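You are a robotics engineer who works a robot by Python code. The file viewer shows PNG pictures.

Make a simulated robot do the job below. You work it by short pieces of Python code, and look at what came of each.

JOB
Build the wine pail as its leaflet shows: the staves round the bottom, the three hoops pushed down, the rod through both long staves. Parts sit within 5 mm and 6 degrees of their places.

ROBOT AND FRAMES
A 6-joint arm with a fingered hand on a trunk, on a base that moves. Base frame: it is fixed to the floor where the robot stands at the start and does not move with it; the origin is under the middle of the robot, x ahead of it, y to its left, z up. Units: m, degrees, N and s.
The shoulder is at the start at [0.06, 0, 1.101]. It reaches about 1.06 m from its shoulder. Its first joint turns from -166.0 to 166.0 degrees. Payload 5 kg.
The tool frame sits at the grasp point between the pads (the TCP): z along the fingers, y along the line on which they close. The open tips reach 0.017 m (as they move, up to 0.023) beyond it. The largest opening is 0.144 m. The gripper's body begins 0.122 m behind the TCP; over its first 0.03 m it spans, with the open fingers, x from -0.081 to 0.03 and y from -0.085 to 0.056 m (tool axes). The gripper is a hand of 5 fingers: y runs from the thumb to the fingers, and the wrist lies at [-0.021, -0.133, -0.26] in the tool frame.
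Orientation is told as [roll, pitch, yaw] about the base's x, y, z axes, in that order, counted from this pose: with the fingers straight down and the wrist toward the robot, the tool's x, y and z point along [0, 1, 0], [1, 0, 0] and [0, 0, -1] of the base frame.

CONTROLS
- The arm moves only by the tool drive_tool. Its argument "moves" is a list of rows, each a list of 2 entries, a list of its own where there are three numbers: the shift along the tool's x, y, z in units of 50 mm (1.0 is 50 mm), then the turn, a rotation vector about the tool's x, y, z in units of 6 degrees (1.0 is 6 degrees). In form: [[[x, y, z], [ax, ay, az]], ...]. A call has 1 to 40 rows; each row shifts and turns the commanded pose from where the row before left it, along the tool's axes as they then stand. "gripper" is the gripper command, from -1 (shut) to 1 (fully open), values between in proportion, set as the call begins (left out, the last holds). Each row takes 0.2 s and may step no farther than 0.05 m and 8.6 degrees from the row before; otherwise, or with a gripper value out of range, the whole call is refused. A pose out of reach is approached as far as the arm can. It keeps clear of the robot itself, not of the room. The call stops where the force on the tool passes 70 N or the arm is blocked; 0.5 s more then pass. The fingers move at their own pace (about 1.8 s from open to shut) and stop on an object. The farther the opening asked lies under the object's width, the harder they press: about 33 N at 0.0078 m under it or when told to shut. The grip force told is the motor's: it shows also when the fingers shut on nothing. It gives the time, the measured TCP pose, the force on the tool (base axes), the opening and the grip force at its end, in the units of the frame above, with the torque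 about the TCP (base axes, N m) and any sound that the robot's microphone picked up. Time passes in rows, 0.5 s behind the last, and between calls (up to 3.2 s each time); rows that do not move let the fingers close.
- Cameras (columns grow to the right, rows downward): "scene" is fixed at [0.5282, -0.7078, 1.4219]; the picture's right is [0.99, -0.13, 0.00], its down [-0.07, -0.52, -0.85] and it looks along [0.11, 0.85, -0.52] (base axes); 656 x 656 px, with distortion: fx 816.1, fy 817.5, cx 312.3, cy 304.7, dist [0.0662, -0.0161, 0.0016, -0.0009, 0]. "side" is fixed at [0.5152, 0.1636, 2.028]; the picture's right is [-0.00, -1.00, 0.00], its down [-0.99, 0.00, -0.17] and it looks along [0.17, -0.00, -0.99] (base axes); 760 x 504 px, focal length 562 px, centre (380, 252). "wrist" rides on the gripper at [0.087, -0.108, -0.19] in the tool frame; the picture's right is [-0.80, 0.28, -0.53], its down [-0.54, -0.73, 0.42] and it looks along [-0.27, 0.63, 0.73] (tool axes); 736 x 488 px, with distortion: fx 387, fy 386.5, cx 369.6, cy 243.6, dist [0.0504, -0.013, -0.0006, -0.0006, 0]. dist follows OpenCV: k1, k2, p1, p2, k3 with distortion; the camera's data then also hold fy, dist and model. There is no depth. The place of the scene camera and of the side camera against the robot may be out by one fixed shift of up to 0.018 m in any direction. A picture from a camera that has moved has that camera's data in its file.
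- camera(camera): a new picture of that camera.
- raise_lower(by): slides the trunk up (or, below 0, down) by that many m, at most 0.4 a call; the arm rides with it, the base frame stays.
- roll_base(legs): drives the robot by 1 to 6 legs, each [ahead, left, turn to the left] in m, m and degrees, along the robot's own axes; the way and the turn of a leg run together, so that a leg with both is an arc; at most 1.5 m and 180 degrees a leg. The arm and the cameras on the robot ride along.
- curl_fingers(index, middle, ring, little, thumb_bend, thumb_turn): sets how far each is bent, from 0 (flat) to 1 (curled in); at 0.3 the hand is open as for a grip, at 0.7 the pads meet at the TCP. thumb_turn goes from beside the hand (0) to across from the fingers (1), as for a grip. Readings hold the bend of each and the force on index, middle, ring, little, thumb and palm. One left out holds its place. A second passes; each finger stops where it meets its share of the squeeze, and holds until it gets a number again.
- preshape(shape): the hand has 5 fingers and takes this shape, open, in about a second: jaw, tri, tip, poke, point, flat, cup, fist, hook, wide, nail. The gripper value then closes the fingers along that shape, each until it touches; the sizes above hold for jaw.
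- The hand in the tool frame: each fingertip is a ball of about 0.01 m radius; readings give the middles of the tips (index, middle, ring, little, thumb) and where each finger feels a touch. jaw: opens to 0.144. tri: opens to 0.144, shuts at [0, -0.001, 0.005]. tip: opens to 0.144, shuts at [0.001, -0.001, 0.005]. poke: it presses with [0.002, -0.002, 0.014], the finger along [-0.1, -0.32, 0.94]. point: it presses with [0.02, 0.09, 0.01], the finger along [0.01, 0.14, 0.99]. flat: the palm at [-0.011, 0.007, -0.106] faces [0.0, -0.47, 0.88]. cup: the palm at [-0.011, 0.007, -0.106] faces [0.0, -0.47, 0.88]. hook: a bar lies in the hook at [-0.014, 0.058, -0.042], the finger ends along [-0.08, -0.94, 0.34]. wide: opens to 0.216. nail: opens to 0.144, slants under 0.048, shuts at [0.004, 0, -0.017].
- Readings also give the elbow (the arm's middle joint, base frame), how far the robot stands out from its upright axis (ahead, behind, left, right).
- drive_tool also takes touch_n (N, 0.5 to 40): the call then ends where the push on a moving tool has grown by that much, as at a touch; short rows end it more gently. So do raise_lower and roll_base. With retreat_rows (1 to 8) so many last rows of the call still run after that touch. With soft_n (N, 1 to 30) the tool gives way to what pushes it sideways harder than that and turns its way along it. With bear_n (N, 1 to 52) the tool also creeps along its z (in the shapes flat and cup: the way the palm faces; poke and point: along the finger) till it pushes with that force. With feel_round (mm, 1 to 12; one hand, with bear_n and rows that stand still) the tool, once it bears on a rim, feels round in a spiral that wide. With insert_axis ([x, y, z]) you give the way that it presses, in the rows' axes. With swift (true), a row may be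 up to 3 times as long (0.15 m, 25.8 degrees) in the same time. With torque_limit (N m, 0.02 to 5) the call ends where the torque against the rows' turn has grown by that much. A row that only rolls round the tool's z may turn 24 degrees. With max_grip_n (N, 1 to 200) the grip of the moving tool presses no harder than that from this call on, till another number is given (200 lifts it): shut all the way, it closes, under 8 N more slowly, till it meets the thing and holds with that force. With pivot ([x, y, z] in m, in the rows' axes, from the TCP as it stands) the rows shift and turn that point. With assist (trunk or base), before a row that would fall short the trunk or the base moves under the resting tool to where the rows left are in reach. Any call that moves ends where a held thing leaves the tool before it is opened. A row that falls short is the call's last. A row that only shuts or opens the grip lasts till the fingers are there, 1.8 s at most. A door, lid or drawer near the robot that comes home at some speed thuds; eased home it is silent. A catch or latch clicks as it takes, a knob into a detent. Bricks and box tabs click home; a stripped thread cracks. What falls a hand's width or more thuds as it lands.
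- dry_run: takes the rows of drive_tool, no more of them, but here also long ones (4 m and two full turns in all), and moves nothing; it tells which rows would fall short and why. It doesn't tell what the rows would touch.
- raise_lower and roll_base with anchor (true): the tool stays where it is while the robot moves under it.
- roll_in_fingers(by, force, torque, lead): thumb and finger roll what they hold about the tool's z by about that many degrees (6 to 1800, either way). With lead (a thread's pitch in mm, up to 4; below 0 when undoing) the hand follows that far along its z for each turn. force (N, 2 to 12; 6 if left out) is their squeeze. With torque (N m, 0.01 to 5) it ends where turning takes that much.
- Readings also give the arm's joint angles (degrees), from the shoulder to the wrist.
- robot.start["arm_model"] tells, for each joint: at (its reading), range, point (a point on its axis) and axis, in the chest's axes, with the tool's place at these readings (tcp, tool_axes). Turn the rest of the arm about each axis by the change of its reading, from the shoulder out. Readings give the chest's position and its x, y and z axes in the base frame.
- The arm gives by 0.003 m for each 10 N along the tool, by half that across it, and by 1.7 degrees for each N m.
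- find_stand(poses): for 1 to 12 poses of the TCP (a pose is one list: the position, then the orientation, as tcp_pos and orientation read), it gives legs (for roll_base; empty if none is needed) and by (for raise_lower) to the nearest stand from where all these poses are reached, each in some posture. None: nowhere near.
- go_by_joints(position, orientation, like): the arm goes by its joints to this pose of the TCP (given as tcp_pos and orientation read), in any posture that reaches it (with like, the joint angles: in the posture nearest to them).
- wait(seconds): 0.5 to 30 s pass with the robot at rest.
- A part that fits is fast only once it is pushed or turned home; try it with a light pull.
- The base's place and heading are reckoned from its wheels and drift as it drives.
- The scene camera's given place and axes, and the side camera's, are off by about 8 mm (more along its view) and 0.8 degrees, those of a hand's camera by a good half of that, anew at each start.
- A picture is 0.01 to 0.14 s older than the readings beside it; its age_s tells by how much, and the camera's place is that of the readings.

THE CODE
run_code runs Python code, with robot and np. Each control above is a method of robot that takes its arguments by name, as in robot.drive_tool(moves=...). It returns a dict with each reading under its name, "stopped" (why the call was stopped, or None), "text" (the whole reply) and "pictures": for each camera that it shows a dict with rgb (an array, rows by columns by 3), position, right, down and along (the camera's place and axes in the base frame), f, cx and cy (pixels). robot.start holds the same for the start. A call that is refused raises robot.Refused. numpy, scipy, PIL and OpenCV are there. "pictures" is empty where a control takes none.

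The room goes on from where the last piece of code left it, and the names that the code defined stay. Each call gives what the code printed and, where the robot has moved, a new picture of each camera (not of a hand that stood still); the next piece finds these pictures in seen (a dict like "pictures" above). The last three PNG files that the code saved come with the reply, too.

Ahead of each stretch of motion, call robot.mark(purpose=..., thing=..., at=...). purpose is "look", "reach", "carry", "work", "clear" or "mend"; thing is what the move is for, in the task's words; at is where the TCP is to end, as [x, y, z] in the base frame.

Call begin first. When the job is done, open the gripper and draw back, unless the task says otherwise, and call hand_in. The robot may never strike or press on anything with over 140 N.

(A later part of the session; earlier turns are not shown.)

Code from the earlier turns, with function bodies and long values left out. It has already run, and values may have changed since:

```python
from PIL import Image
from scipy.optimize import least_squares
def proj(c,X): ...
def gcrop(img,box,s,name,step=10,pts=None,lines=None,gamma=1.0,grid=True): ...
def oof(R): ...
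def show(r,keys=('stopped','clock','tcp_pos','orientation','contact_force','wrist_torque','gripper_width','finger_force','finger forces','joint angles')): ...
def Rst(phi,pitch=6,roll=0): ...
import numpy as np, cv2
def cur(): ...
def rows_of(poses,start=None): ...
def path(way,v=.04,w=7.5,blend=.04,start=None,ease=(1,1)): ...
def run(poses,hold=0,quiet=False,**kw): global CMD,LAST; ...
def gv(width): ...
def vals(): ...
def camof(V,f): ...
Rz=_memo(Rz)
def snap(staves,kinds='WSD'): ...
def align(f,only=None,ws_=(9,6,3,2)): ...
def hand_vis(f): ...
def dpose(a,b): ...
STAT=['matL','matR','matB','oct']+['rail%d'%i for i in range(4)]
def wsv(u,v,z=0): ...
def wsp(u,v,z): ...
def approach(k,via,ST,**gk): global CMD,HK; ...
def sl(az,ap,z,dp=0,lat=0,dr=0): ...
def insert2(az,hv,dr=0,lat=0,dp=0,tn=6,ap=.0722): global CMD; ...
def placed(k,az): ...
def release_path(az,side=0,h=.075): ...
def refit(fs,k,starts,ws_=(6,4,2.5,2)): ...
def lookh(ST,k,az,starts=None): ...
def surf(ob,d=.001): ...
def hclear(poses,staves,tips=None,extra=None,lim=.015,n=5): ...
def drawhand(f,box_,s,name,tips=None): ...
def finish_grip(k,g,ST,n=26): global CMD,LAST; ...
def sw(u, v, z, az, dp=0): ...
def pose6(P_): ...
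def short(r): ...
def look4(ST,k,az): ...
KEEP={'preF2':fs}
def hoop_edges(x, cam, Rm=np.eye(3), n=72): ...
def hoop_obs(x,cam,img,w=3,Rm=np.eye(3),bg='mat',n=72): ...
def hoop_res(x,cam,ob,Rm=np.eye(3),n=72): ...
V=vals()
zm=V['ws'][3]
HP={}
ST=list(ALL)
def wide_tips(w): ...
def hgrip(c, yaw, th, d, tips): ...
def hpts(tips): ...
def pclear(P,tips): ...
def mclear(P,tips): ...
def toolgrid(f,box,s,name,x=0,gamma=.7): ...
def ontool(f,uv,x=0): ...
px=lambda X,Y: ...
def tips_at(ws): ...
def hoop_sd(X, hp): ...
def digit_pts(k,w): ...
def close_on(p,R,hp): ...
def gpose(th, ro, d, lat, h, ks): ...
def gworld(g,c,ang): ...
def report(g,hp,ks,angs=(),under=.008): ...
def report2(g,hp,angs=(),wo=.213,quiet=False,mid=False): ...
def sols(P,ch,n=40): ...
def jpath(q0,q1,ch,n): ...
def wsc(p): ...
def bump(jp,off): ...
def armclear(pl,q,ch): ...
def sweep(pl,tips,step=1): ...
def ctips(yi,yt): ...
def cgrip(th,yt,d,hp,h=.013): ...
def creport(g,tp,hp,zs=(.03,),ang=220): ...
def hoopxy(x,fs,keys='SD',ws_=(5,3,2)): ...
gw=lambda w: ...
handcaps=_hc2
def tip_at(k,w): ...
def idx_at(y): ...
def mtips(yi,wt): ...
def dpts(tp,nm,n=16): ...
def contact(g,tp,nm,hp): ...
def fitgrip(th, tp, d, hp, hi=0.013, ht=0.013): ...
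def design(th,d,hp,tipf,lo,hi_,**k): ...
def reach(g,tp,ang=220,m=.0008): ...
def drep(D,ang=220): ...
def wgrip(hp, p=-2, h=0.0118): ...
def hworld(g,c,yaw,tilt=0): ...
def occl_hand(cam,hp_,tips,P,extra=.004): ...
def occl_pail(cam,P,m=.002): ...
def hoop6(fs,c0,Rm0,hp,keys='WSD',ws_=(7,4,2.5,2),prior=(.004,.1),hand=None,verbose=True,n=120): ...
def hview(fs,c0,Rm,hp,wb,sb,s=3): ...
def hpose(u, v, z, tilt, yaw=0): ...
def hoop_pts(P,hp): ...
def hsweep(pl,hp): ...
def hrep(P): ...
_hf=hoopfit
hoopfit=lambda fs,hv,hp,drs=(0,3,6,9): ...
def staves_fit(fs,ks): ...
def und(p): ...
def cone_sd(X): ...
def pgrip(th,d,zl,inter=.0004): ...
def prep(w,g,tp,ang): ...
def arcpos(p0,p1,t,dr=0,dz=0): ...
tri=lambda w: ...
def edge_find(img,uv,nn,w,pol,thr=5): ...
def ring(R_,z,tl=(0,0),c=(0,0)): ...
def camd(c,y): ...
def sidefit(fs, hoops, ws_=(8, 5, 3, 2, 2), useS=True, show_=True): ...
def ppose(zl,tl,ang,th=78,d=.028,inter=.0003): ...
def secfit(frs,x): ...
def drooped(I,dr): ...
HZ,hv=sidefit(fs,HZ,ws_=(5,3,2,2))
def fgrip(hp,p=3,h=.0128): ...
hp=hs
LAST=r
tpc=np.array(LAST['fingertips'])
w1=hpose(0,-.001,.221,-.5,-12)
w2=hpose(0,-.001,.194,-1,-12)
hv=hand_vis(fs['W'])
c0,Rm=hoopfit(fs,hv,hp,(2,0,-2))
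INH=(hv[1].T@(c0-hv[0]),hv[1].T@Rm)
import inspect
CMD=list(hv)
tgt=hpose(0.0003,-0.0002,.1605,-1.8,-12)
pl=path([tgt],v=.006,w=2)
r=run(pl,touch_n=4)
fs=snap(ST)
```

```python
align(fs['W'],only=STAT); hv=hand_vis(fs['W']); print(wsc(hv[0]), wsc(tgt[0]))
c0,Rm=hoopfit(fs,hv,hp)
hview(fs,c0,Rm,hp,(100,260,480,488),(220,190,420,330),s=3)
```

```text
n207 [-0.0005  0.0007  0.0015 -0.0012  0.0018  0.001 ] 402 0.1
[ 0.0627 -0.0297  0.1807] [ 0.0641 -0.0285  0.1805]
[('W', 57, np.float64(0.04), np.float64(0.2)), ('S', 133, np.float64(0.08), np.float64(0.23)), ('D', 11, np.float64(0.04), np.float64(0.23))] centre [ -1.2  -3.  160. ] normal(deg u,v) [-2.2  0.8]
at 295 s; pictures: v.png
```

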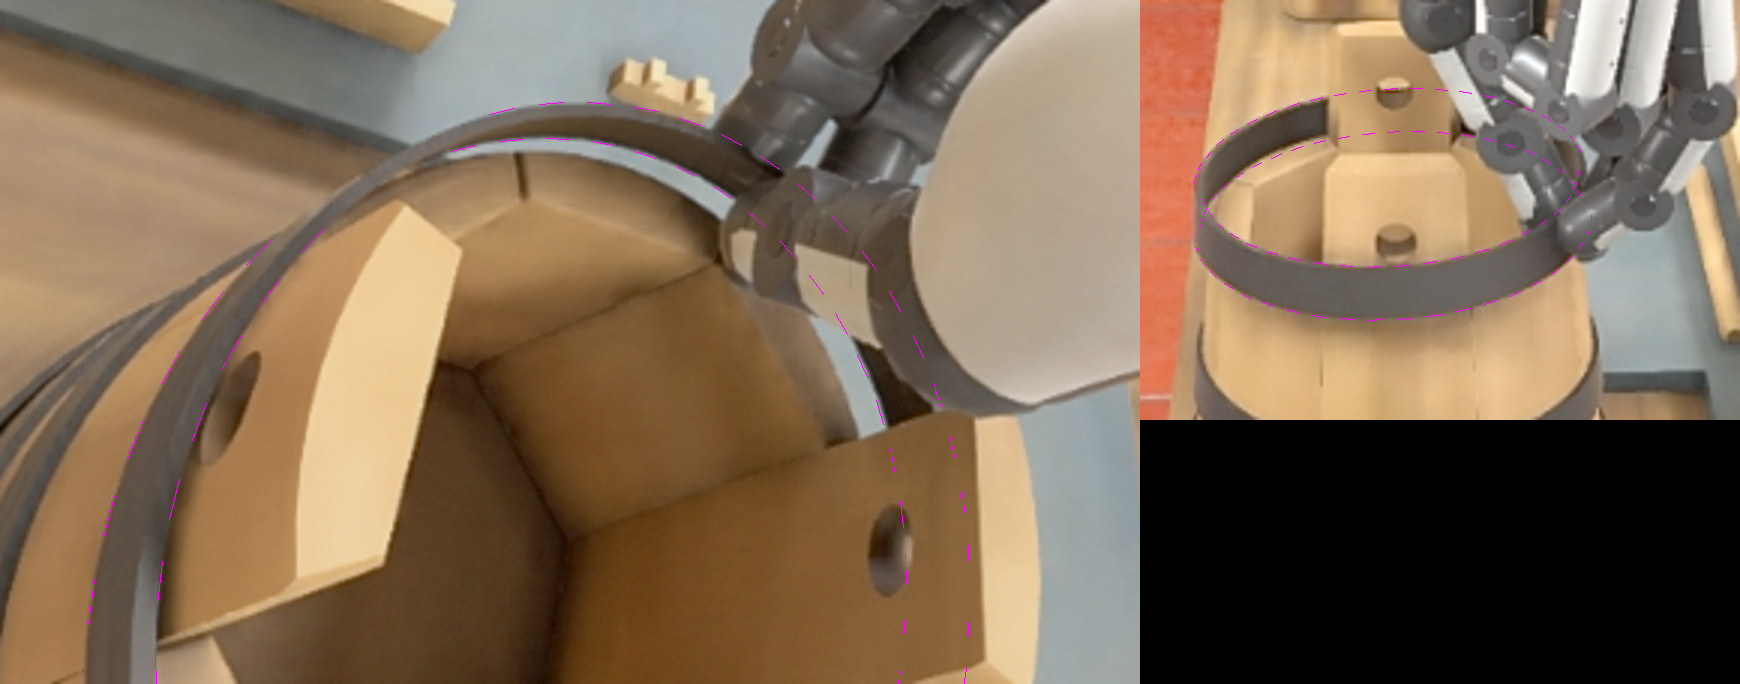

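```python
CMD=list(cur())
# true offset of the commanded pose is kept: step from the last command
CMD=list(tgt)
t2=(tgt[0]+wsv(.0012,.0024,-.0005),tgt[1])
robot.mark(purpose='carry',thing='small hoop',at=[float(x) for x in t2[0]])
r=run([t2],hold=0,touch_n=5)
robot.mark(purpose='clear',thing='small hoop',at=[float(x) for x in t2[0]])
r=robot.drive_tool(moves=[[[0,0,0],[0,0,0]]]*2,gripper=gv(.018)); LAST=r; show(r); print([k for k in r.keys()])
```

```text
{'stopped': None, 'clock': 295.8, 'tcp_pos': [0.6969, 0.0235, 1.013], 'orientation': [-2.3, -5.8, -19.6], 'contact_force': [-0.5, -0.2, -0.4], 'wrist_torque': [-0.04, -0.06, 0.02], 'gripper_width': 0.0, 'finger_force': 33.0, 'finger forces': [12.7, 20.5, 0.0, 0.0, 34.1, 0.1], 'joint angles': [-18.8, -13.6, 0.0, 128.0, -56.5, 46.0, 54.4]}
   touch [[0.0133, 0.0005, 0.0062], [-0.0075, -0.0017, 0.0055], None, None, [0.0013, -0.0017, 0.0042]]
   joints allow a turn about the tool's z of [190.0, -20.0]
  off mm [-0.3 -2.3  1. ] deg [-0.22 -0.24 -0.04]
{'stopped': None, 'clock': 297.5, 'tcp_pos': [0.6966, 0.0234, 1.0132], 'orientation': [-2.2, -5.7, -19.6], 'contact_force': [-0.4, -0.6, 0.1], 'wrist_torque': [0.02, 0.0, 0.02], 'gripper_width': 0.0192, 'finger_force': 0.0, 'finger forces': [0.0, 0.0, 0.0, 0.1, 0.0, 0.0], 'joint angles': [-18.7, -13.6, 0.0, 128.0, -56.2, 46.0, 54.1]}
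   mean force [0.15, 0.03, -0.25]
   joints allow a turn about the tool's z of [190.0, -20.0]
['stopped', 'text', 'clock', 'tcp_pos', 'orientation', 'contact_force', 'mean force', 'wrist_torque', 'gripper_width', 'finger_force', 'shape', 'bend', 'finger forces', 'fingertips', 'joint angles', 'elbow', "joints allow a turn about the tool's z of", 'trunk travel left (down, up)', 'robot x, y, heading', 'stands out', 'chest position', 'chest axes', 'pictures']
at 298 s; pictures: scene, wrist, side
```

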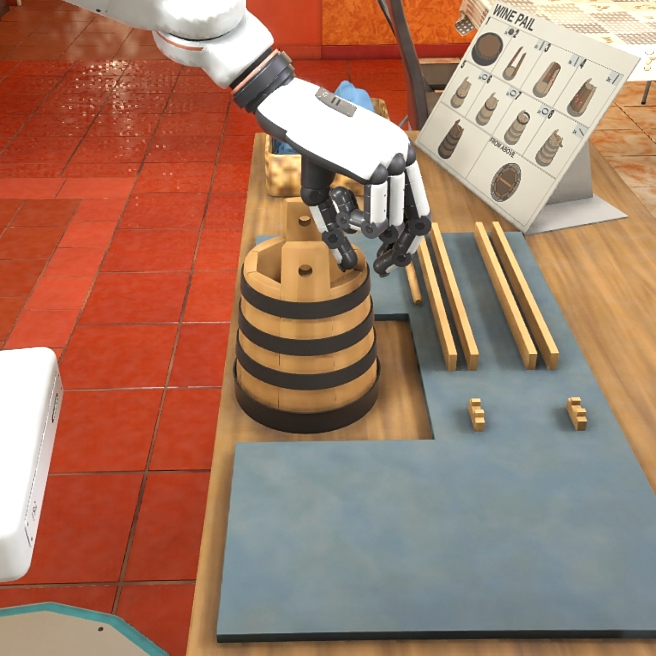

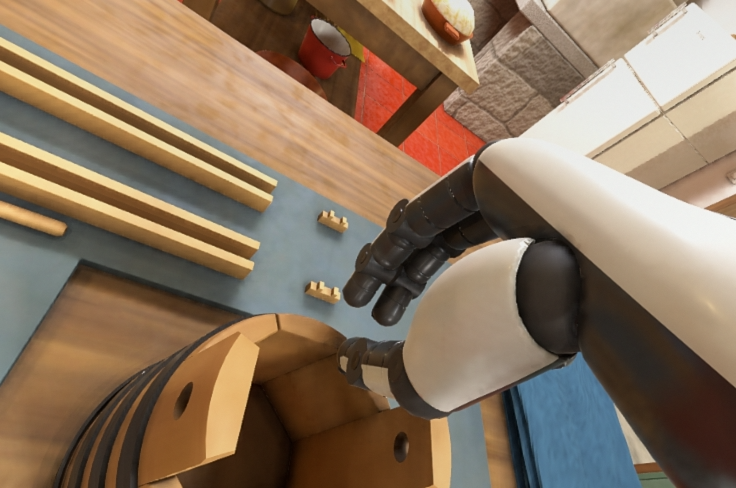

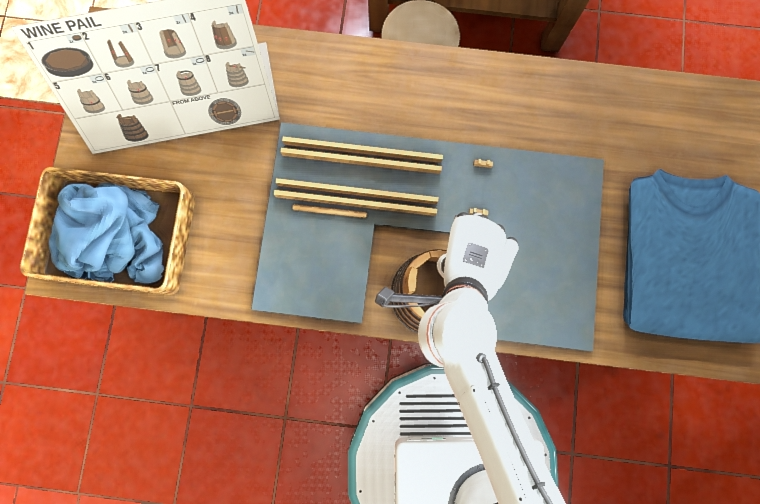

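```python
fs=snap(ST); KEEP['Sdrop']=fs
align(fs['W'],only=STAT); hv=hand_vis(fs['W']); print(wsc(hv[0]), wsc(t2[0]))
c0,Rm=hoop6(fs,wsp(0,0,.131),np.eye(3),hp,hand=hv)
hview(fs,c0,Rm,hp,(40,280,480,488),(220,220,420,440),s=3)
print(HZ, HP)
print(tri(.128))
```

```text
n210 [-0.0002  0.0009  0.001   0.0006 -0.0019 -0.0027] 400 0.09
[ 0.064  -0.0268  0.1802] [ 0.0653 -0.0261  0.18  ]
[('W', 31, np.float64(0.01), np.float64(0.2)), ('S', 118, np.float64(0.0), np.float64(0.2)), ('D', 10, np.float64(0.19), np.float64(0.13))] centre [ -0.2   0.  131.7] normal(deg u,v) [ 0.6 -0.4]
{'large': array([ 0.0469,  0.0249, -0.001 ]), 'med': array([ 0.0884,  0.0052, -0.0067])} {'small': array([ 0.6274, -0.1281,  0.8319,  0.0702,  0.0025,  0.018 ,  0.002 ]), 'med': array([0.6997, 0.283 , 0.8319, 0.0752, 0.0025, 0.018 , 0.002 ]), 'large': array([ 0.866 , -0.1914,  0.8319,  0.0804,  0.003 ,  0.018 ,  0.0021])}
[[ 0.0122  0.0736  0.0051]
 [-0.0126  0.074   0.006 ]
 [-0.036  -0.01   -0.082 ]
 [-0.052  -0.0115 -0.09  ]
 [ 0.     -0.075   0.0031]]
at 298 s; pictures: v.png
```

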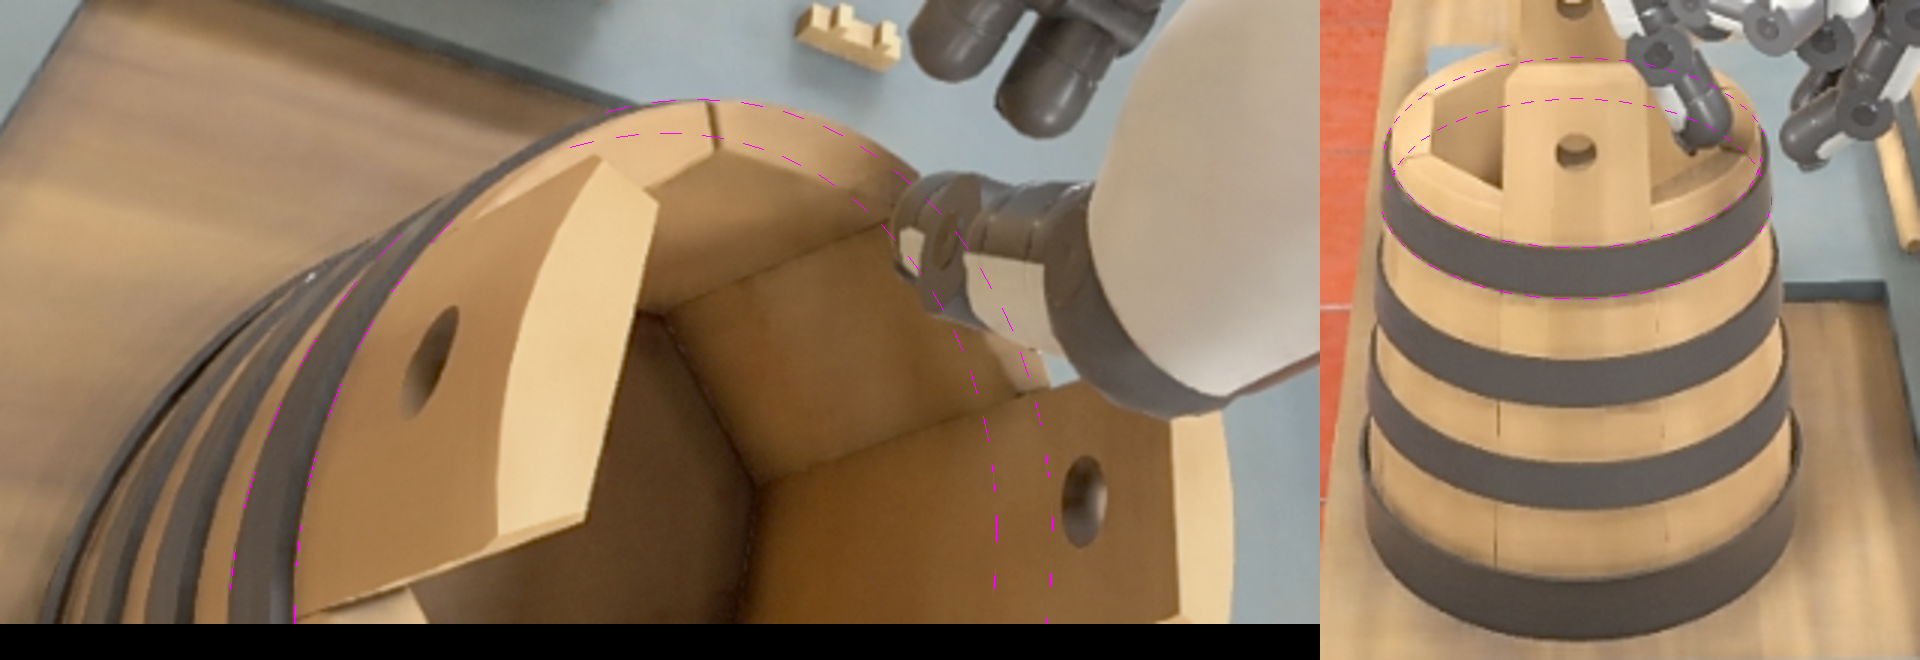

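```python
CMD=list(hv)
w=.1305; tp=tri(w); print(tp)
def vpress(z,yaw=0,tp=tp):
    # vertical tri hand; three tip centres in a level plane at height z, on a circle round the pail's axis
    A=tp[[0,1,4]];n=np.cross(A[1]-A[0],A[2]-A[0]);n/=np.linalg.norm(n);n*=np.sign(n[2])
    M=np.array([2*(A[1]-A[0]),2*(A[2]-A[0]),n]);c=np.linalg.solve(M,[A[1]@A[1]-A[0]@A[0],A[2]@A[2]-A[0]@A[0],n@A[0]])
    y=np.array([0,1.,0]);y=y-n*(n@y);y/=np.linalg.norm(y);Bt=np.c_[y,np.cross(-n,y),-n]
    R=Rz(float(V['ws'][2]+yaw))@Bt.T
    return (wsp(0,0,z)-R@c,R),np.linalg.norm(A-c,axis=1)
P,rr=vpress(.158,-4);print(rr,wsc(P[0]),oof(P[1]))
```

```text
[[ 0.0122  0.0748  0.0051]
 [-0.0126  0.0753  0.006 ]
 [-0.036  -0.01   -0.082 ]
 [-0.052  -0.0115 -0.09  ]
 [ 0.     -0.0763  0.0031]]
[0.0762 0.0762 0.0762] [0.0002 0.0018 0.1623] [ -2.0743  -0.9253 -11.5703]
at 298 s; pictures: none, as the robot has not moved
```

```python
w=.131; tp=tri(w)
Rp=Rst(V['ws'][2]-3,-.9,0)
def at(z): return (wsp(0,0,z)-Rp@np.array([0,-.0002,.0043]),Rp)
pl=path([(wsp(.055,-.022,.192),hv[1]),at(.190),at(.171)],v=.018,w=3,blend=.02)
print(len(pl))
for i,P in enumerate(pl):
    wi=min(w,.019+.016*(i+1)); wj=min(w,.019+.016*max(0,i-1))
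    print((wsc(P[0])*1e3).round(0),sweep([P],tri(wi)),sweep([P],tri(wj)))
print(robot.dry_run(moves=rows_of(pl))['text'])
X=at(.158)[0]+tp[[0,1,4]]@Rp.T;print([(wsc(x)*1e3).round(1) for x in X])
hclear([at(.171),at(.156)],ST,tp)
```

```text
7
[ 60. -25. 186.] [(14, 168)] [(11, 169)]
[ 50. -20. 192.] [(25, 175)] [(18, 176)]
[ 34. -14. 193.] [(23, 176)] [(19, 177)]
[ 19.  -8. 194.] [(21, 177)] [(19, 178)]
[  4.  -2. 194.] [(18, 179)] [(19, 179)]
[  0.  -0. 182.] [(7, 168)] [(7, 168)]
[  0.  -0. 175.] [(4, 161)] [(0, 161)]
every row is in reach
fingertips at the last pose, as now bent (base frame): [[0.659, 0.068, 1.002], [0.654, 0.043, 1.002], [0.62, 0.026, 1.086], [0.616, 0.011, 1.096], [0.618, 0.062, 1.003]]
[array([ 75.8,   8.2, 158.4]), array([ 75. , -16.6, 157.5]), array([-76.2,   4. , 158. ])]
  hand: [('B1', 'f2', -7.1, 1.0), ('F2', 'th', -2.3, 1.0), ('F4', 'f0', -0.3, 1.0), ('F4', 'f1', 0.3, 1.0), ('B2', 'f1', 4.8, 1.0), ('B1', 'f3', 5.6, 1.0), ('F1', 'th', 13.1, 1.0), ('B4', 'f0', 13.5, 1.0)]
at 298 s; pictures: scene, wrist, side
```

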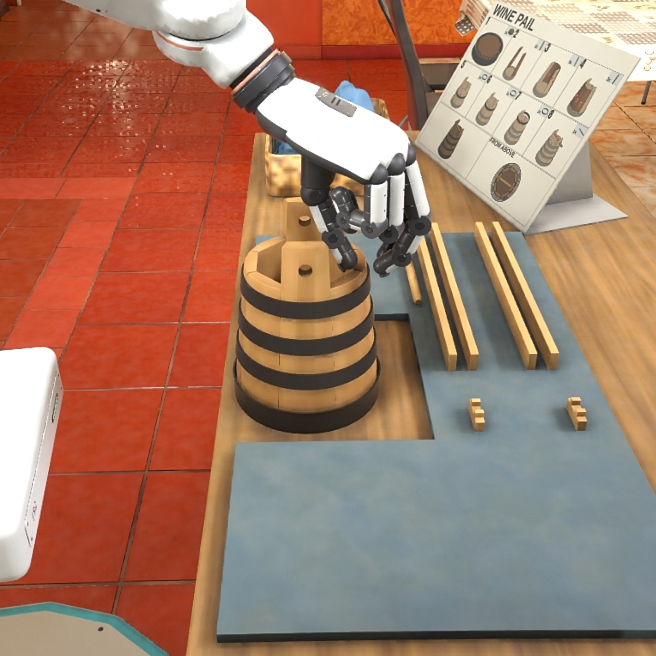

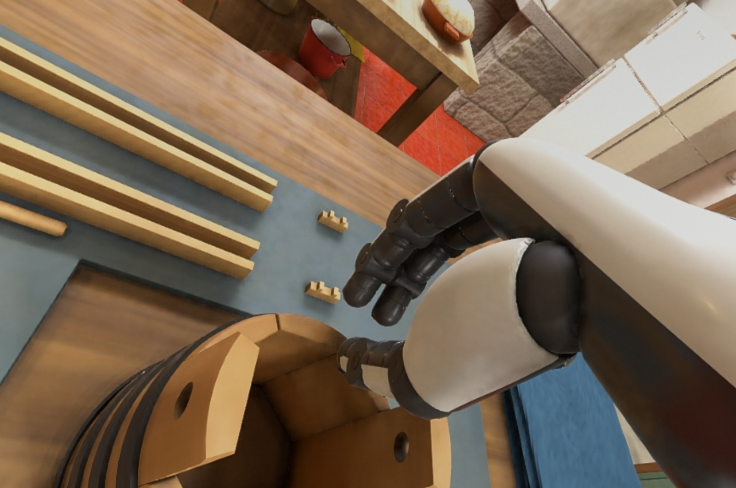

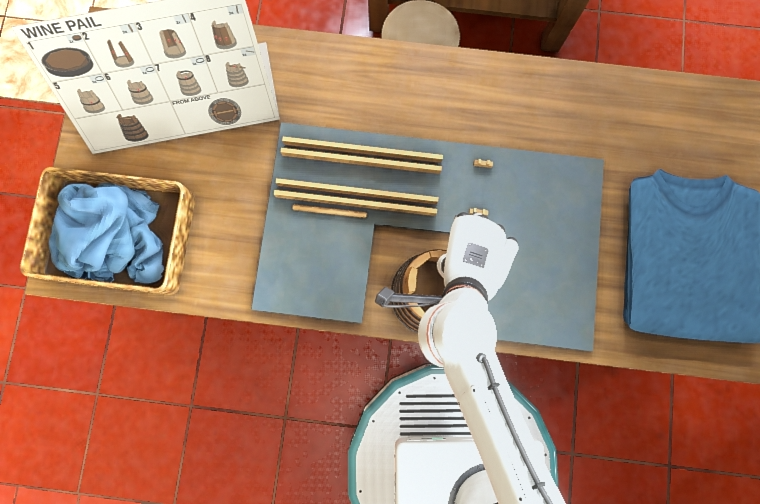

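```python
print([(nm,np.round(A,3),np.round(B,3),r_) for A,B,r_,nm in handcaps(LAST['fingertips']) if nm in('f2','f3','th')])
tp2=tp.copy(); tp2[2:4]=np.array(LAST['fingertips'])[2:4]; print(LAST['fingertips'])
for yaw in (-45,-35,-25,-15,0,15,25,35,45):
    Rp=Rst(V['ws'][2]+yaw,-.9,0); print(yaw,end=''); hclear([at(.171),at(.157)],ST,tp2)
```

```text
[('f2', array([-0.046,  0.04 , -0.116]), array([-0.043,  0.036, -0.048]), 0.0115), ('f2', array([-0.043,  0.036, -0.048]), array([-0.038, -0.002, -0.05 ]), 0.0105), ('f2', array([-0.038, -0.002, -0.05 ]), array([-0.035, -0.01 , -0.079]), 0.0093), ('f3', array([-0.071,  0.025, -0.116]), array([-0.066,  0.027, -0.063]), 0.0115), ('f3', array([-0.066,  0.027, -0.063]), array([-0.057, -0.005, -0.065]), 0.0105), ('f3', array([-0.057, -0.005, -0.065]), array([-0.05 , -0.011, -0.089]), 0.0093), ('th', array([ 0.004, -0.036, -0.128]), array([ 0.002, -0.042, -0.08 ]), 0.018), ('th', array([ 0.002, -0.045, -0.068]), array([ 0.002, -0.045, -0.068]), 0.0145), ('th', array([ 0.002, -0.045, -0.068]), array([ 0.   , -0.031, -0.022]), 0.0105), ('th', array([ 0.   , -0.031, -0.022]), array([ 0.   , -0.031, -0.022]), 0.0115), ('th', array([ 0.   , -0.031, -0.022]), array([ 0.001, -0.02 ,  0.004]), 0.0105)]
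[[0.0129, 0.0189, 0.0055], [-0.0131, 0.02, 0.0052], [-0.0348, -0.0098, -0.0786], [-0.0505, -0.0113, -0.0888], [0.0007, -0.02, 0.0043]]
-45  hand: [('B1', 'f2', -9.6, 1.0), ('F1', 'th', -1.3, 1.0), ('B2', 'f0', -0.1, 1.0), ('B2', 'f1', 0.4, 1.0), ('B1', 'f3', 7.1, 1.0), ('B1', 'f1', 8.1, 1.0), ('B3', 'th', 11.0, 1.0), ('F4', 'f0', 11.8, 1.0)]
-35  hand: [('B1', 'f2', -10.0, 1.0), ('F1', 'th', -1.5, 1.0), ('B2', 'f0', -0.1, 1.0), ('B2', 'f1', 0.4, 1.0), ('F4', 'f0', 2.1, 1.0), ('B1', 'f3', 6.2, 1.0), ('F2', 'th', 8.9, 1.0)]
-25  hand: [('B1', 'f2', -10.4, 1.0), ('F1', 'th', -1.7, 1.0), ('F2', 'th', -0.5, 1.0), ('F4', 'f0', 0.1, 1.0), ('B2', 'f1', 0.3, 1.0), ('B2', 'f0', 1.8, 1.0), ('B1', 'f3', 6.1, 1.0), ('F4', 'f1', 10.7, 1.0)]
-15  hand: [('B1', 'f2', -10.2, 1.0), ('F2', 'th', -1.9, 1.0), ('F4', 'f0', -0.1, 1.0), ('B2', 'f1', 0.3, 1.0), ('F1', 'th', 0.9, 1.0), ('F4', 'f1', 1.6, 1.0), ('B1', 'f3', 6.1, 1.0), ('B2', 'f0', 11.6, 1.0)]
0  hand: [('B1', 'f2', -4.9, 1.0), ('F2', 'th', -2.1, 1.0), ('F4', 'f0', -0.3, 1.0), ('F4', 'f1', 0.5, 1.0), ('B1', 'f3', 6.1, 1.0), ('B2', 'f1', 7.9, 1.0), ('B4', 'f0', 10.1, 1.0)]
15  hand: [('F2', 'th', -2.4, 1.0), ('B4', 'f0', -0.9, 1.0), ('F4', 'f0', -0.7, 1.0), ('B1', 'f2', -0.7, 1.0), ('F4', 'f1', 0.3, 1.0), ('F3', 'th', 3.9, 1.0), ('B1', 'f3', 6.2, 1.0), ('B4', 'f1', 14.5, 1.0)]
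25  hand: [('F2', 'th', -2.5, 1.0), ('F3', 'th', -2.1, 1.0), ('B4', 'f0', -0.5, 1.0), ('F4', 'f1', 0.0, 1.0), ('B1', 'f2', 0.9, 1.0), ('B4', 'f1', 3.7, 1.0), ('F4', 'f0', 6.2, 1.0), ('B1', 'f3', 6.7, 1.0)]
35  hand: [('F3', 'th', -1.7, 1.0), ('B4', 'f1', -0.4, 1.0), ('B4', 'f0', -0.2, 1.0), ('F4', 'f1', -0.0, 1.0), ('B1', 'f2', 3.5, 1.0), ('F2', 'th', 5.6, 1.0), ('B1', 'f3', 7.7, 1.0), ('B3', 'f0', 13.7, 1.0)]
45  hand: [('F3', 'th', -1.4, 1.0), ('B4', 'f1', 0.0, 1.0), ('B4', 'f0', 0.1, 1.0), ('B3', 'f0', 3.6, 1.0), ('F4', 'f1', 7.9, 1.0), ('B1', 'f2', 7.9, 1.0), ('B1', 'f3', 12.5, 1.0)]
at 298 s; pictures: none, as the robot has not moved
```

```python
w=.132; tp=tri(w); tp[2:4]=np.array(LAST['fingertips'])[2:4]
Rp=Rst(V['ws'][2]+39,-.9,0)
def at(z): return (wsp(0,0,z)-Rp@np.array([0,-.0006,.0043]),Rp)
Rmid=Rst(V['ws'][2]+32,-1.5,0)
pl=path([(wsp(.055,-.020,.192),Rst(V['ws'][2]-5,-5,-2)),(at(.191)[0],Rmid),at(.173)],v=.018,w=7.5,blend=.02)
print(len(pl))
for i,P in enumerate(pl):
    wi=min(w,.019+.016*(i+1)); wj=min(w,.019+.016*max(0,i-1))
    print((wsc(P[0])*1e3).round(0),oof(P[1]).round(0),sweep([P],tri(wi)),sweep([P],tri(wj)))
tx=robot.dry_run(moves=rows_of(pl))['text'];print(tx[:40])
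if tx.startswith('every') and min(min(sweep([P],tri(min(w,.019+.016*max(0,i-1))))[0][0],99) for i,P in enumerate(pl))>=2:
    robot.mark(purpose='reach',thing='small hoop',at=[float(x) for x in pl[-1][0]])
    r=run(pl,gripper=gv(w)); print(r['fingertips'])
    fs=snap(ST); KEEP['Spre']=fs
    align(fs['W'],only=STAT); hv=hand_vis(fs['W']); print(wsc(hv[0]), wsc(pl[-1][0]),oof(hv[1]),oof(Rp))
    X=hv[0]+np.array(r['fingertips'])[[0,1,4]]@hv[1].T;print([((wsc(x)*1e3).round(1),round(np.hypot(*wsc(x)[:2])*1e3,1)) for x in X])
```

```text
9
[ 60. -24. 185.] [ -2.  -5. -17.] [(13, 168)] [(10, 169)]
[ 53. -19. 192.] [ -2.  -5. -11.] [(20, 175)] [(19, 176)]
[ 43. -16. 193.] [-2. -4. -4.] [(19, 175)] [(19, 176)]
[ 33. -12. 193.] [-1. -3.  3.] [(16, 176)] [(18, 177)]
[ 22.  -8. 194.] [-1. -3. 10.] [(17, 177)] [(16, 178)]
[ 12.  -4. 195.] [-1. -2. 17.] [(18, 178)] [(19, 179)]
[  2.  -0. 195.] [-0. -2. 24.] [(20, 179)] [(19, 180)]
[  0.   0. 184.] [-0. -1. 29.] [(11, 169)] [(9, 169)]
[  0.   0. 177.] [ 0. -1. 31.] [(6, 163)] [(5, 163)]
every row is in reach
fingertips at the 
{'stopped': None, 'clock': 299.9, 'tcp_pos': [0.6381, 0.0589, 1.0083], 'orientation': [0.1, -1.1, 31.2], 'contact_force': [-1.1, 0.0, 0.0], 'wrist_torque': [0.03, -0.04, -0.03], 'gripper_width': 0.1326, 'finger_force': 0.1, 'finger forces': [0.0, 0.1, 0.0, 0.0, 0.0, 0.0], 'joint angles': [-2.3, -19.3, 0.0, 131.6, 18.5, 43.1, -59.1]}
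   joints allow a turn about the tool's z of [10.0, -100.0]
  off mm [ 1.7 -1.6 -0.9] deg [ 0.19 -0.12 -0.23]
[[0.0129, 0.0757, 0.0052], [-0.0126, 0.076, 0.0068], [-0.0348, -0.0098, -0.0786], [-0.0517, -0.012, -0.0876], [-0.0006, -0.0774, 0.0037]]
n213 [-0.0007 -0.0001  0.0003  0.0006  0.0006 -0.0015] 245 0.12
[0.0009 0.0002 0.1773] [0.0004 0.0003 0.1773] [ 0.0995 -1.1091 31.1743] [ 0.     -0.9    31.4297]
[(array([ 51.9,  57.7, 173.6]), np.float64(77.6)), (array([ 68.1,  38.1, 172. ]), np.float64(78.0)), (array([-59.1, -48.6, 172.1]), np.float64(76.5))]
at 300 s; pictures: scene, wrist, side
```

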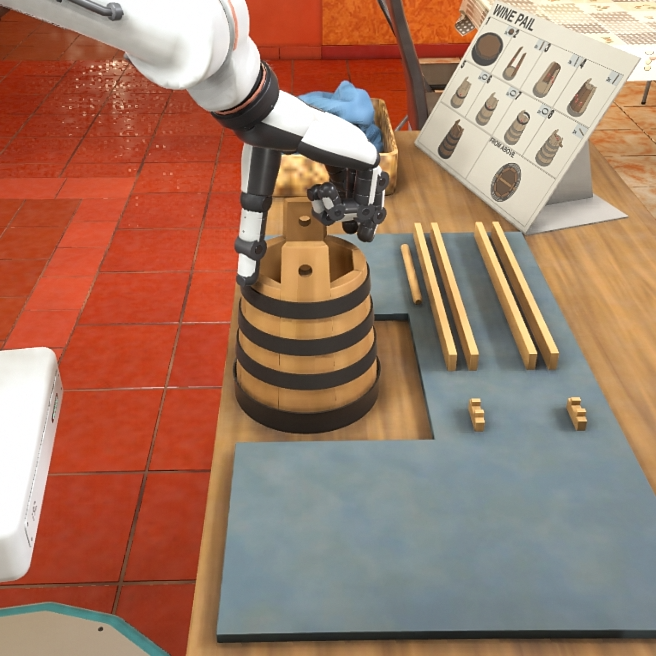

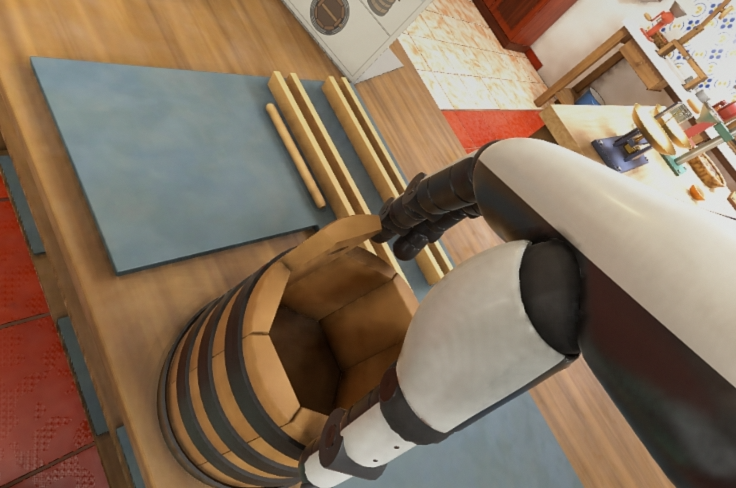

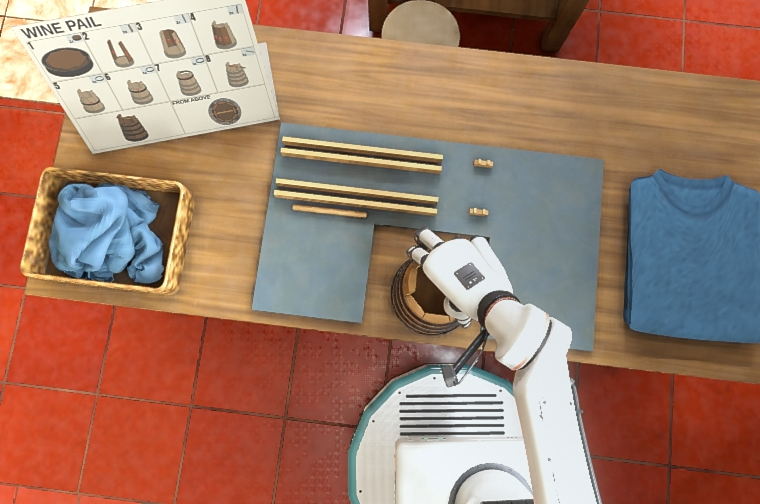

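```python
CMD=list(hv)
p1=at(.153); p1=(p1[0]-Rp[:,1]*.0002,p1[1])
pl=path([(p1[0]+[0,0,.009],p1[1]),p1],v=.003,w=2,blend=0,ease=(0,0))
robot.mark(purpose='work',thing='small hoop',at=[float(x) for x in at(.157)[0]])
r=run(pl,touch_n=7); print(wsc(r['tcp_pos']))
fs=snap(ST); KEEP['Spress']=fs
align(fs['W'],only=STAT); hv=hand_vis(fs['W']); print(wsc(hv[0]))
c0,Rm=hoop6(fs,wsp(0,0,.131),np.eye(3),hp,hand=hv)
X=hv[0]+np.array(r['fingertips'])[[0,1,4]]@hv[1].T;print([((wsc(x)*1e3).round(1),round(np.hypot(*wsc(x)[:2])*1e3,1)) for x in X])
```

```text
{'stopped': None, 'clock': 301.8, 'tcp_pos': [0.6374, 0.0602, 0.9897], 'orientation': [0.2, -0.9, 31.6], 'contact_force': [-0.9, -1.3, 2.7], 'wrist_torque': [0.03, -0.12, 0.03], 'gripper_width': 0.1305, 'finger_force': 0.0, 'finger forces': [0.8, 1.2, 0.1, 0.1, 1.7, 0.0], 'joint angles': [-2.4, -18.0, 0.0, 133.2, 21.2, 40.6, -61.0]}
   touch [[0.0105, 0.0697, 0.0099], [-0.0104, 0.0704, 0.0099], None, None, [0.0006, -0.0696, 0.0085]]
   joints allow a turn about the tool's z of [0.0, -100.0]
  off mm [ 1.2 -0.2  0.5] deg [0.17 0.1  0.17]
[0.0015 0.0002 0.1578]
n216 [ 0.0002 -0.0012  0.0001  0.0009  0.0013 -0.0004] 241 0.13
[-0.0001  0.0007  0.1587]
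[('W', 62, np.float64(0.05), np.float64(0.15)), ('S', 93, np.float64(-0.0), np.float64(0.21)), ('D', 92, np.float64(0.21), np.float64(0.13))] centre [ -0.3  -0.  131.5] normal(deg u,v) [ 0.8 -0.2]
[(array([ 50.9,  59.6, 154.2]), np.float64(78.4)), (array([ 67.3,  40.4, 155.1]), np.float64(78.5)), (array([-62.3, -48.9, 154.9]), np.float64(79.2))]
at 302 s; pictures: scene, wrist, side
```

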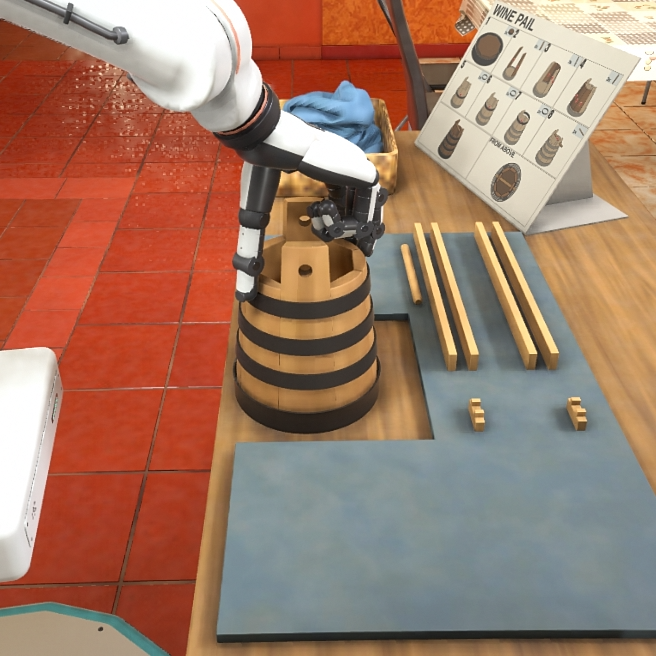

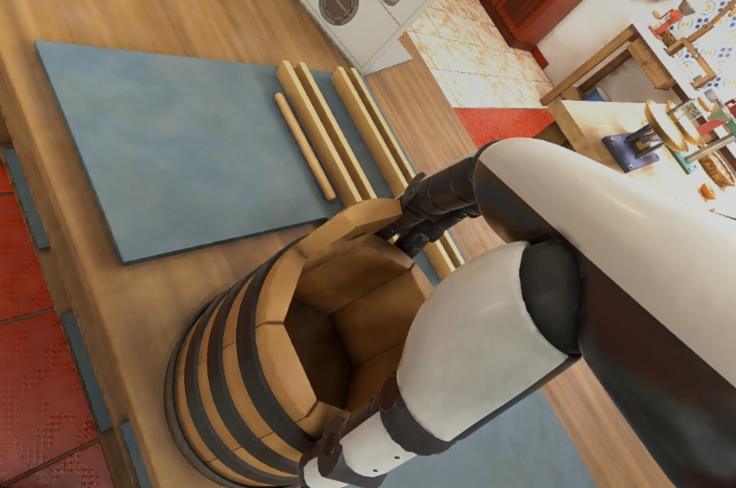

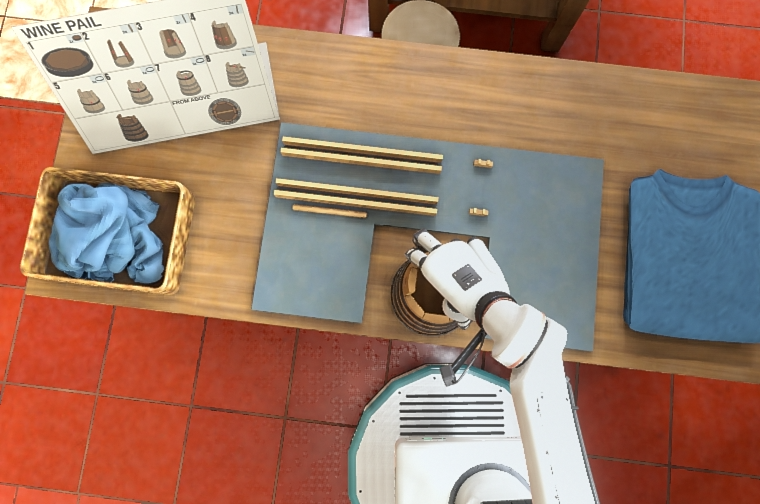

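```python
print({k:(type(v).__name__, list(v.keys())[:6] if isinstance(v,dict) else '') for k,v in KEEP.items()})
gcrop(fs['W']['cam']['rgb'],(240,60,400,230),6,'v.png',grid=False)
```

```text
{'preF2': ('dict', ['W', 'S', 'D']), 'hovF2': ('dict', ['W', 'S', 'D']), 'seatF2': ('dict', ['W', 'S', 'D']), 'wide': ('dict', ['W', 'S', 'D']), 'preL': ('dict', ['W', 'S', 'D']), 'Ldrop': ('dict', ['W', 'S', 'D']), 'side1': ('dict', ['W', 'S', 'D']), 'Mdrop': ('dict', ['W', 'S', 'D']), 'Slow': ('dict', ['W', 'S', 'D']), 'Sdrop': ('dict', ['W', 'S', 'D']), 'Spre': ('dict', ['W', 'S', 'D']), 'Spress': ('dict', ['W', 'S', 'D'])}
at 302 s; pictures: v.png
```

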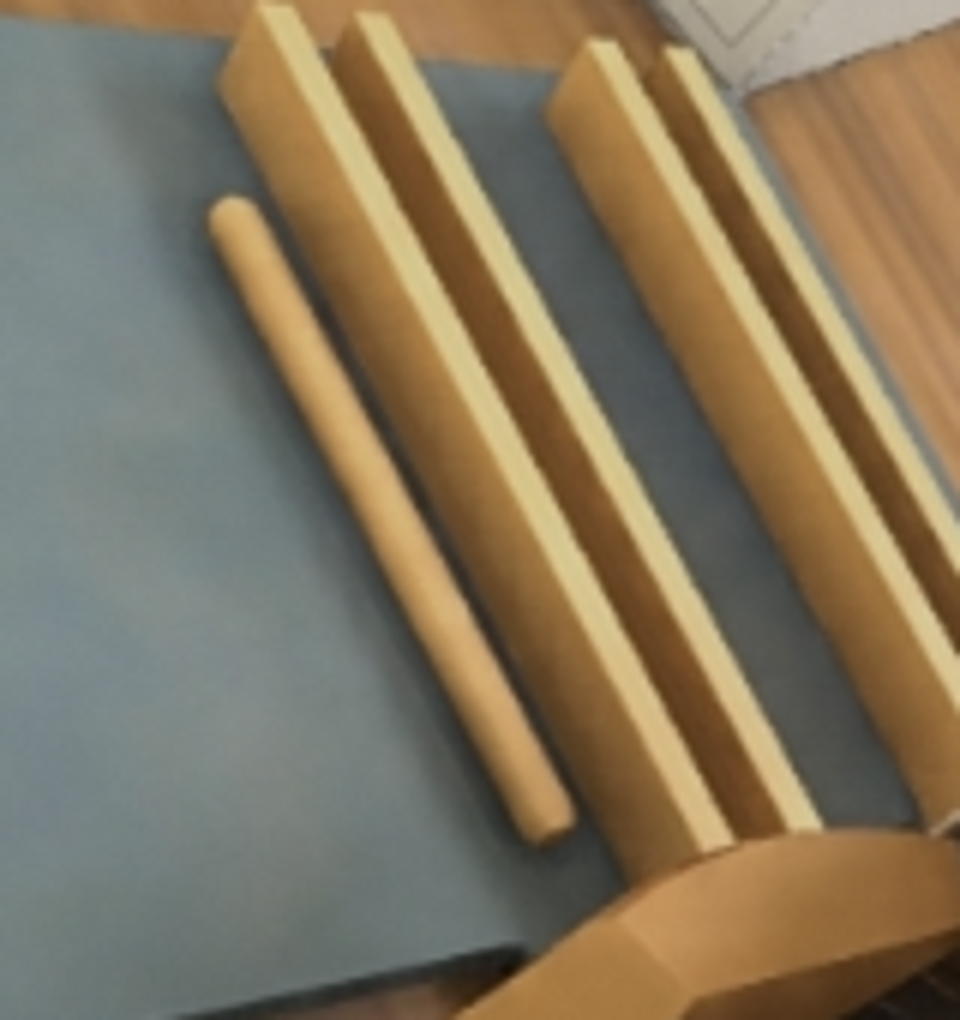

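```python
def rod_edges(A,B,r,cam,n=40,ch=.001):
    d=B-A;L=np.linalg.norm(d);d=d/L;m=cam['position']-A;m=m-d*(m@d);D=np.linalg.norm(m);m/=D;s=np.cross(d,m);ca=r/D;sa=np.sqrt(1-ca*ca);P=[];N=[];K=[]
    for sg in (1,-1):
        e=m*ca+sg*s*sa
        for t in np.linspace(.005,L-.005,n): P.append(A+d*t+r*e);N.append(e);K.append(0)
    for E,sd,kk in ((A,-1,1),(B,1,2)):
        facing=((cam['position']-E)@d*sd)>0
        for a in np.radians(np.linspace(-35,35,5)):
            e=(m*np.cos(a)*(-1 if facing else 1)+s*np.sin(a));P.append(E+(r-ch)*e);N.append(None);K.append(kk)
    P=np.array(P);uv=proj(cam,P);nn=[]
    for i in range(len(P)):
        if K[i]==0:
            tt=proj(cam,(P[i]+d*.001)[None])[0]-uv[i];q=np.array([tt[1],-tt[0]]);q*=np.sign(q@(proj(cam,(P[i]+N[i]*.001)[None])[0]-uv[i]))
        else: q=proj(cam,(P[i]+d*.001*(-1 if K[i]==1 else 1))[None])[0]-uv[i]
        nn.append(q/np.linalg.norm(q))
    return P,uv,np.array(nn),np.array(K)
def warm(img):
    x=img.astype(float);return np.repeat((x[...,0]-x[...,2]+100)[...,None],3,2)
def rodfit(frames,A,B,r,free_r=False,L=None,onmat=False,ws_=(6,3,2),col=warm,pol=-1,pri=.01,verbose=True,hand=None,pail=True):
    y=np.r_[A,B,r];y0=y.copy();cams=[camof(vals(),f) for f in frames];ims=[col(f['cam']['rgb']) for f in frames]
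    for w in ws_:
        OB=[]
        for f,c,im in zip(frames,cams,ims):
            P,uv,nn,K=rod_edges(y[:3],y[3:6],y[6],c);m=~occl_hand(c,hand or (f['st']['p'],f['st']['R']),np.array(f['st']['tips']),P,extra=.001)
            if pail: m&=~occl_pail(c,P)
            m=np.where(m)[0];o=edge_find(im,uv[m],nn[m],w if f['kind']=='W' else min(w,3),pol)
            if len(o): o[:,0]=m[o[:,0].astype(int)];OB.append((c,o,f['kind'],K[o[:,0].astype(int)]))
        def rs(y,parts=False):
            R_=[((rod_edges(y[:3],y[3:6],y[6],c)[1][o[:,0].astype(int)]-o[:,1:3])*o[:,3:5]).sum(1)*(1 if k!='D' else .5) for c,o,k,K in OB]
            if parts: return R_
            ex=[(y[:6]-y0[:6])/pri*.3,[(y[6]-r)/(.01 if free_r else .000005)]]
            if L: ex.append([(np.linalg.norm(y[:3]-y[3:6])-L)/.00005])
            if onmat: ex.append((y[[2,5]]-zm-y[6])/.00005)
            return np.concatenate(R_+ex)
        y=least_squares(rs,y,loss='cauchy',f_scale=.4,x_scale=.001).x
    if verbose:
        print([(k,len(o),round(float(np.median(e[K==0])),2),round(float(np.median(np.abs(e))),2),[round(float(np.median(e[K==j])),1) for j in (1,2) if (K==j).any()]) for (c,o,k,K),e in zip(OB,rs(y,True))])
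        print('A',(wsc(y[:3])*1e3).round(1),'B',(wsc(y[3:6])*1e3).round(1),'r',round(y[6]*1e3,2),'L',round(np.linalg.norm(y[:3]-y[3:6])*1e3,1))
    return y[:3],y[3:6],y[6]
frs=[KEEP[k]['W'] for k in ('Spress','Spre','Sdrop','Slow','preF2','Mdrop')]+[fs['S'],fs['D']]
RA,RB,rr=rodfit(frs,wsp(.151,.158,.006),wsp(.152,.319,.006),.006,free_r=True)
RA,RB,rr=rodfit(frs,RA,RB,rr,free_r=True,onmat=True)
def rodview(frames,A,B,r,s=4,pad=25,name='v.png',extra=None):
    ims=[]
    for f in frames:
        c=camof(vals(),f);P,uv,nn,K=rod_edges(A,B,r,c);H,W_=f['cam']['rgb'].shape[:2]
        b=(int(max(0,uv[:,0].min()-pad)),int(max(0,uv[:,1].min()-pad)),int(min(W_,uv[:,0].max()+pad)),int(min(H,uv[:,1].max()+pad)))
        L=[[uv[i],uv[i+1]] for i in range(0,80,2)]+[uv[80:85],uv[85:90]]+([proj(c,X) for X in extra] if extra else [])
        gcrop(f['cam']['rgb'],b,s,'t_.png',lines=L,grid=False,gamma=.75);ims.append(Image.open('t_.png').copy())
    im=Image.new('RGB',(sum(i.width for i in ims),max(i.height for i in ims)));x=0
    for i in ims: im.paste(i,(x,0));x+=i.width
    im.save(name);import os;os.remove('t_.png')
rail=[np.array([wsp(.1695,v,z) for v in np.linspace(.1,.35,20)]) for z in (0,.024)]
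rodview([frs[0],frs[2],frs[4],frs[6]],RA,RB,rr,extra=rail)
```

```text
[('W', 90, 0.05, 0.12, [0.7, -0.0]), ('W', 90, 0.05, 0.14, [1.1, -0.2]), ('W', 22, -0.07, 0.19, [0.0]), ('W', 21, 0.01, 0.17, [-0.2]), ('W', 90, -0.2, 0.19, [-0.1, -0.1]), ('W', 90, 0.14, 0.17, [-0.6, 0.3]), ('S', 87, 0.02, 0.13, [0.9, 0.0]), ('D', 90, -0.06, 0.08, [-0.2, -0.1])]
A [152.1 158.3   5.9] B [150.7 317.    5.9] r 5.88 L 158.7
[('W', 90, 0.05, 0.11, [0.7, -0.0]), ('W', 90, 0.05, 0.14, [1.2, -0.2]), ('W', 22, -0.06, 0.19, [0.1]), ('W', 21, 0.01, 0.16, [-0.1]), ('W', 90, -0.19, 0.19, [-0.2, -0.1]), ('W', 90, 0.14, 0.17, [-0.6, 0.3]), ('S', 87, 0.02, 0.13, [0.9, 0.0]), ('D', 90, -0.06, 0.08, [-0.2, -0.1])]
A [152.1 158.3   5.9] B [150.7 317.    5.9] r 5.88 L 158.7
at 302 s; pictures: v.png
```

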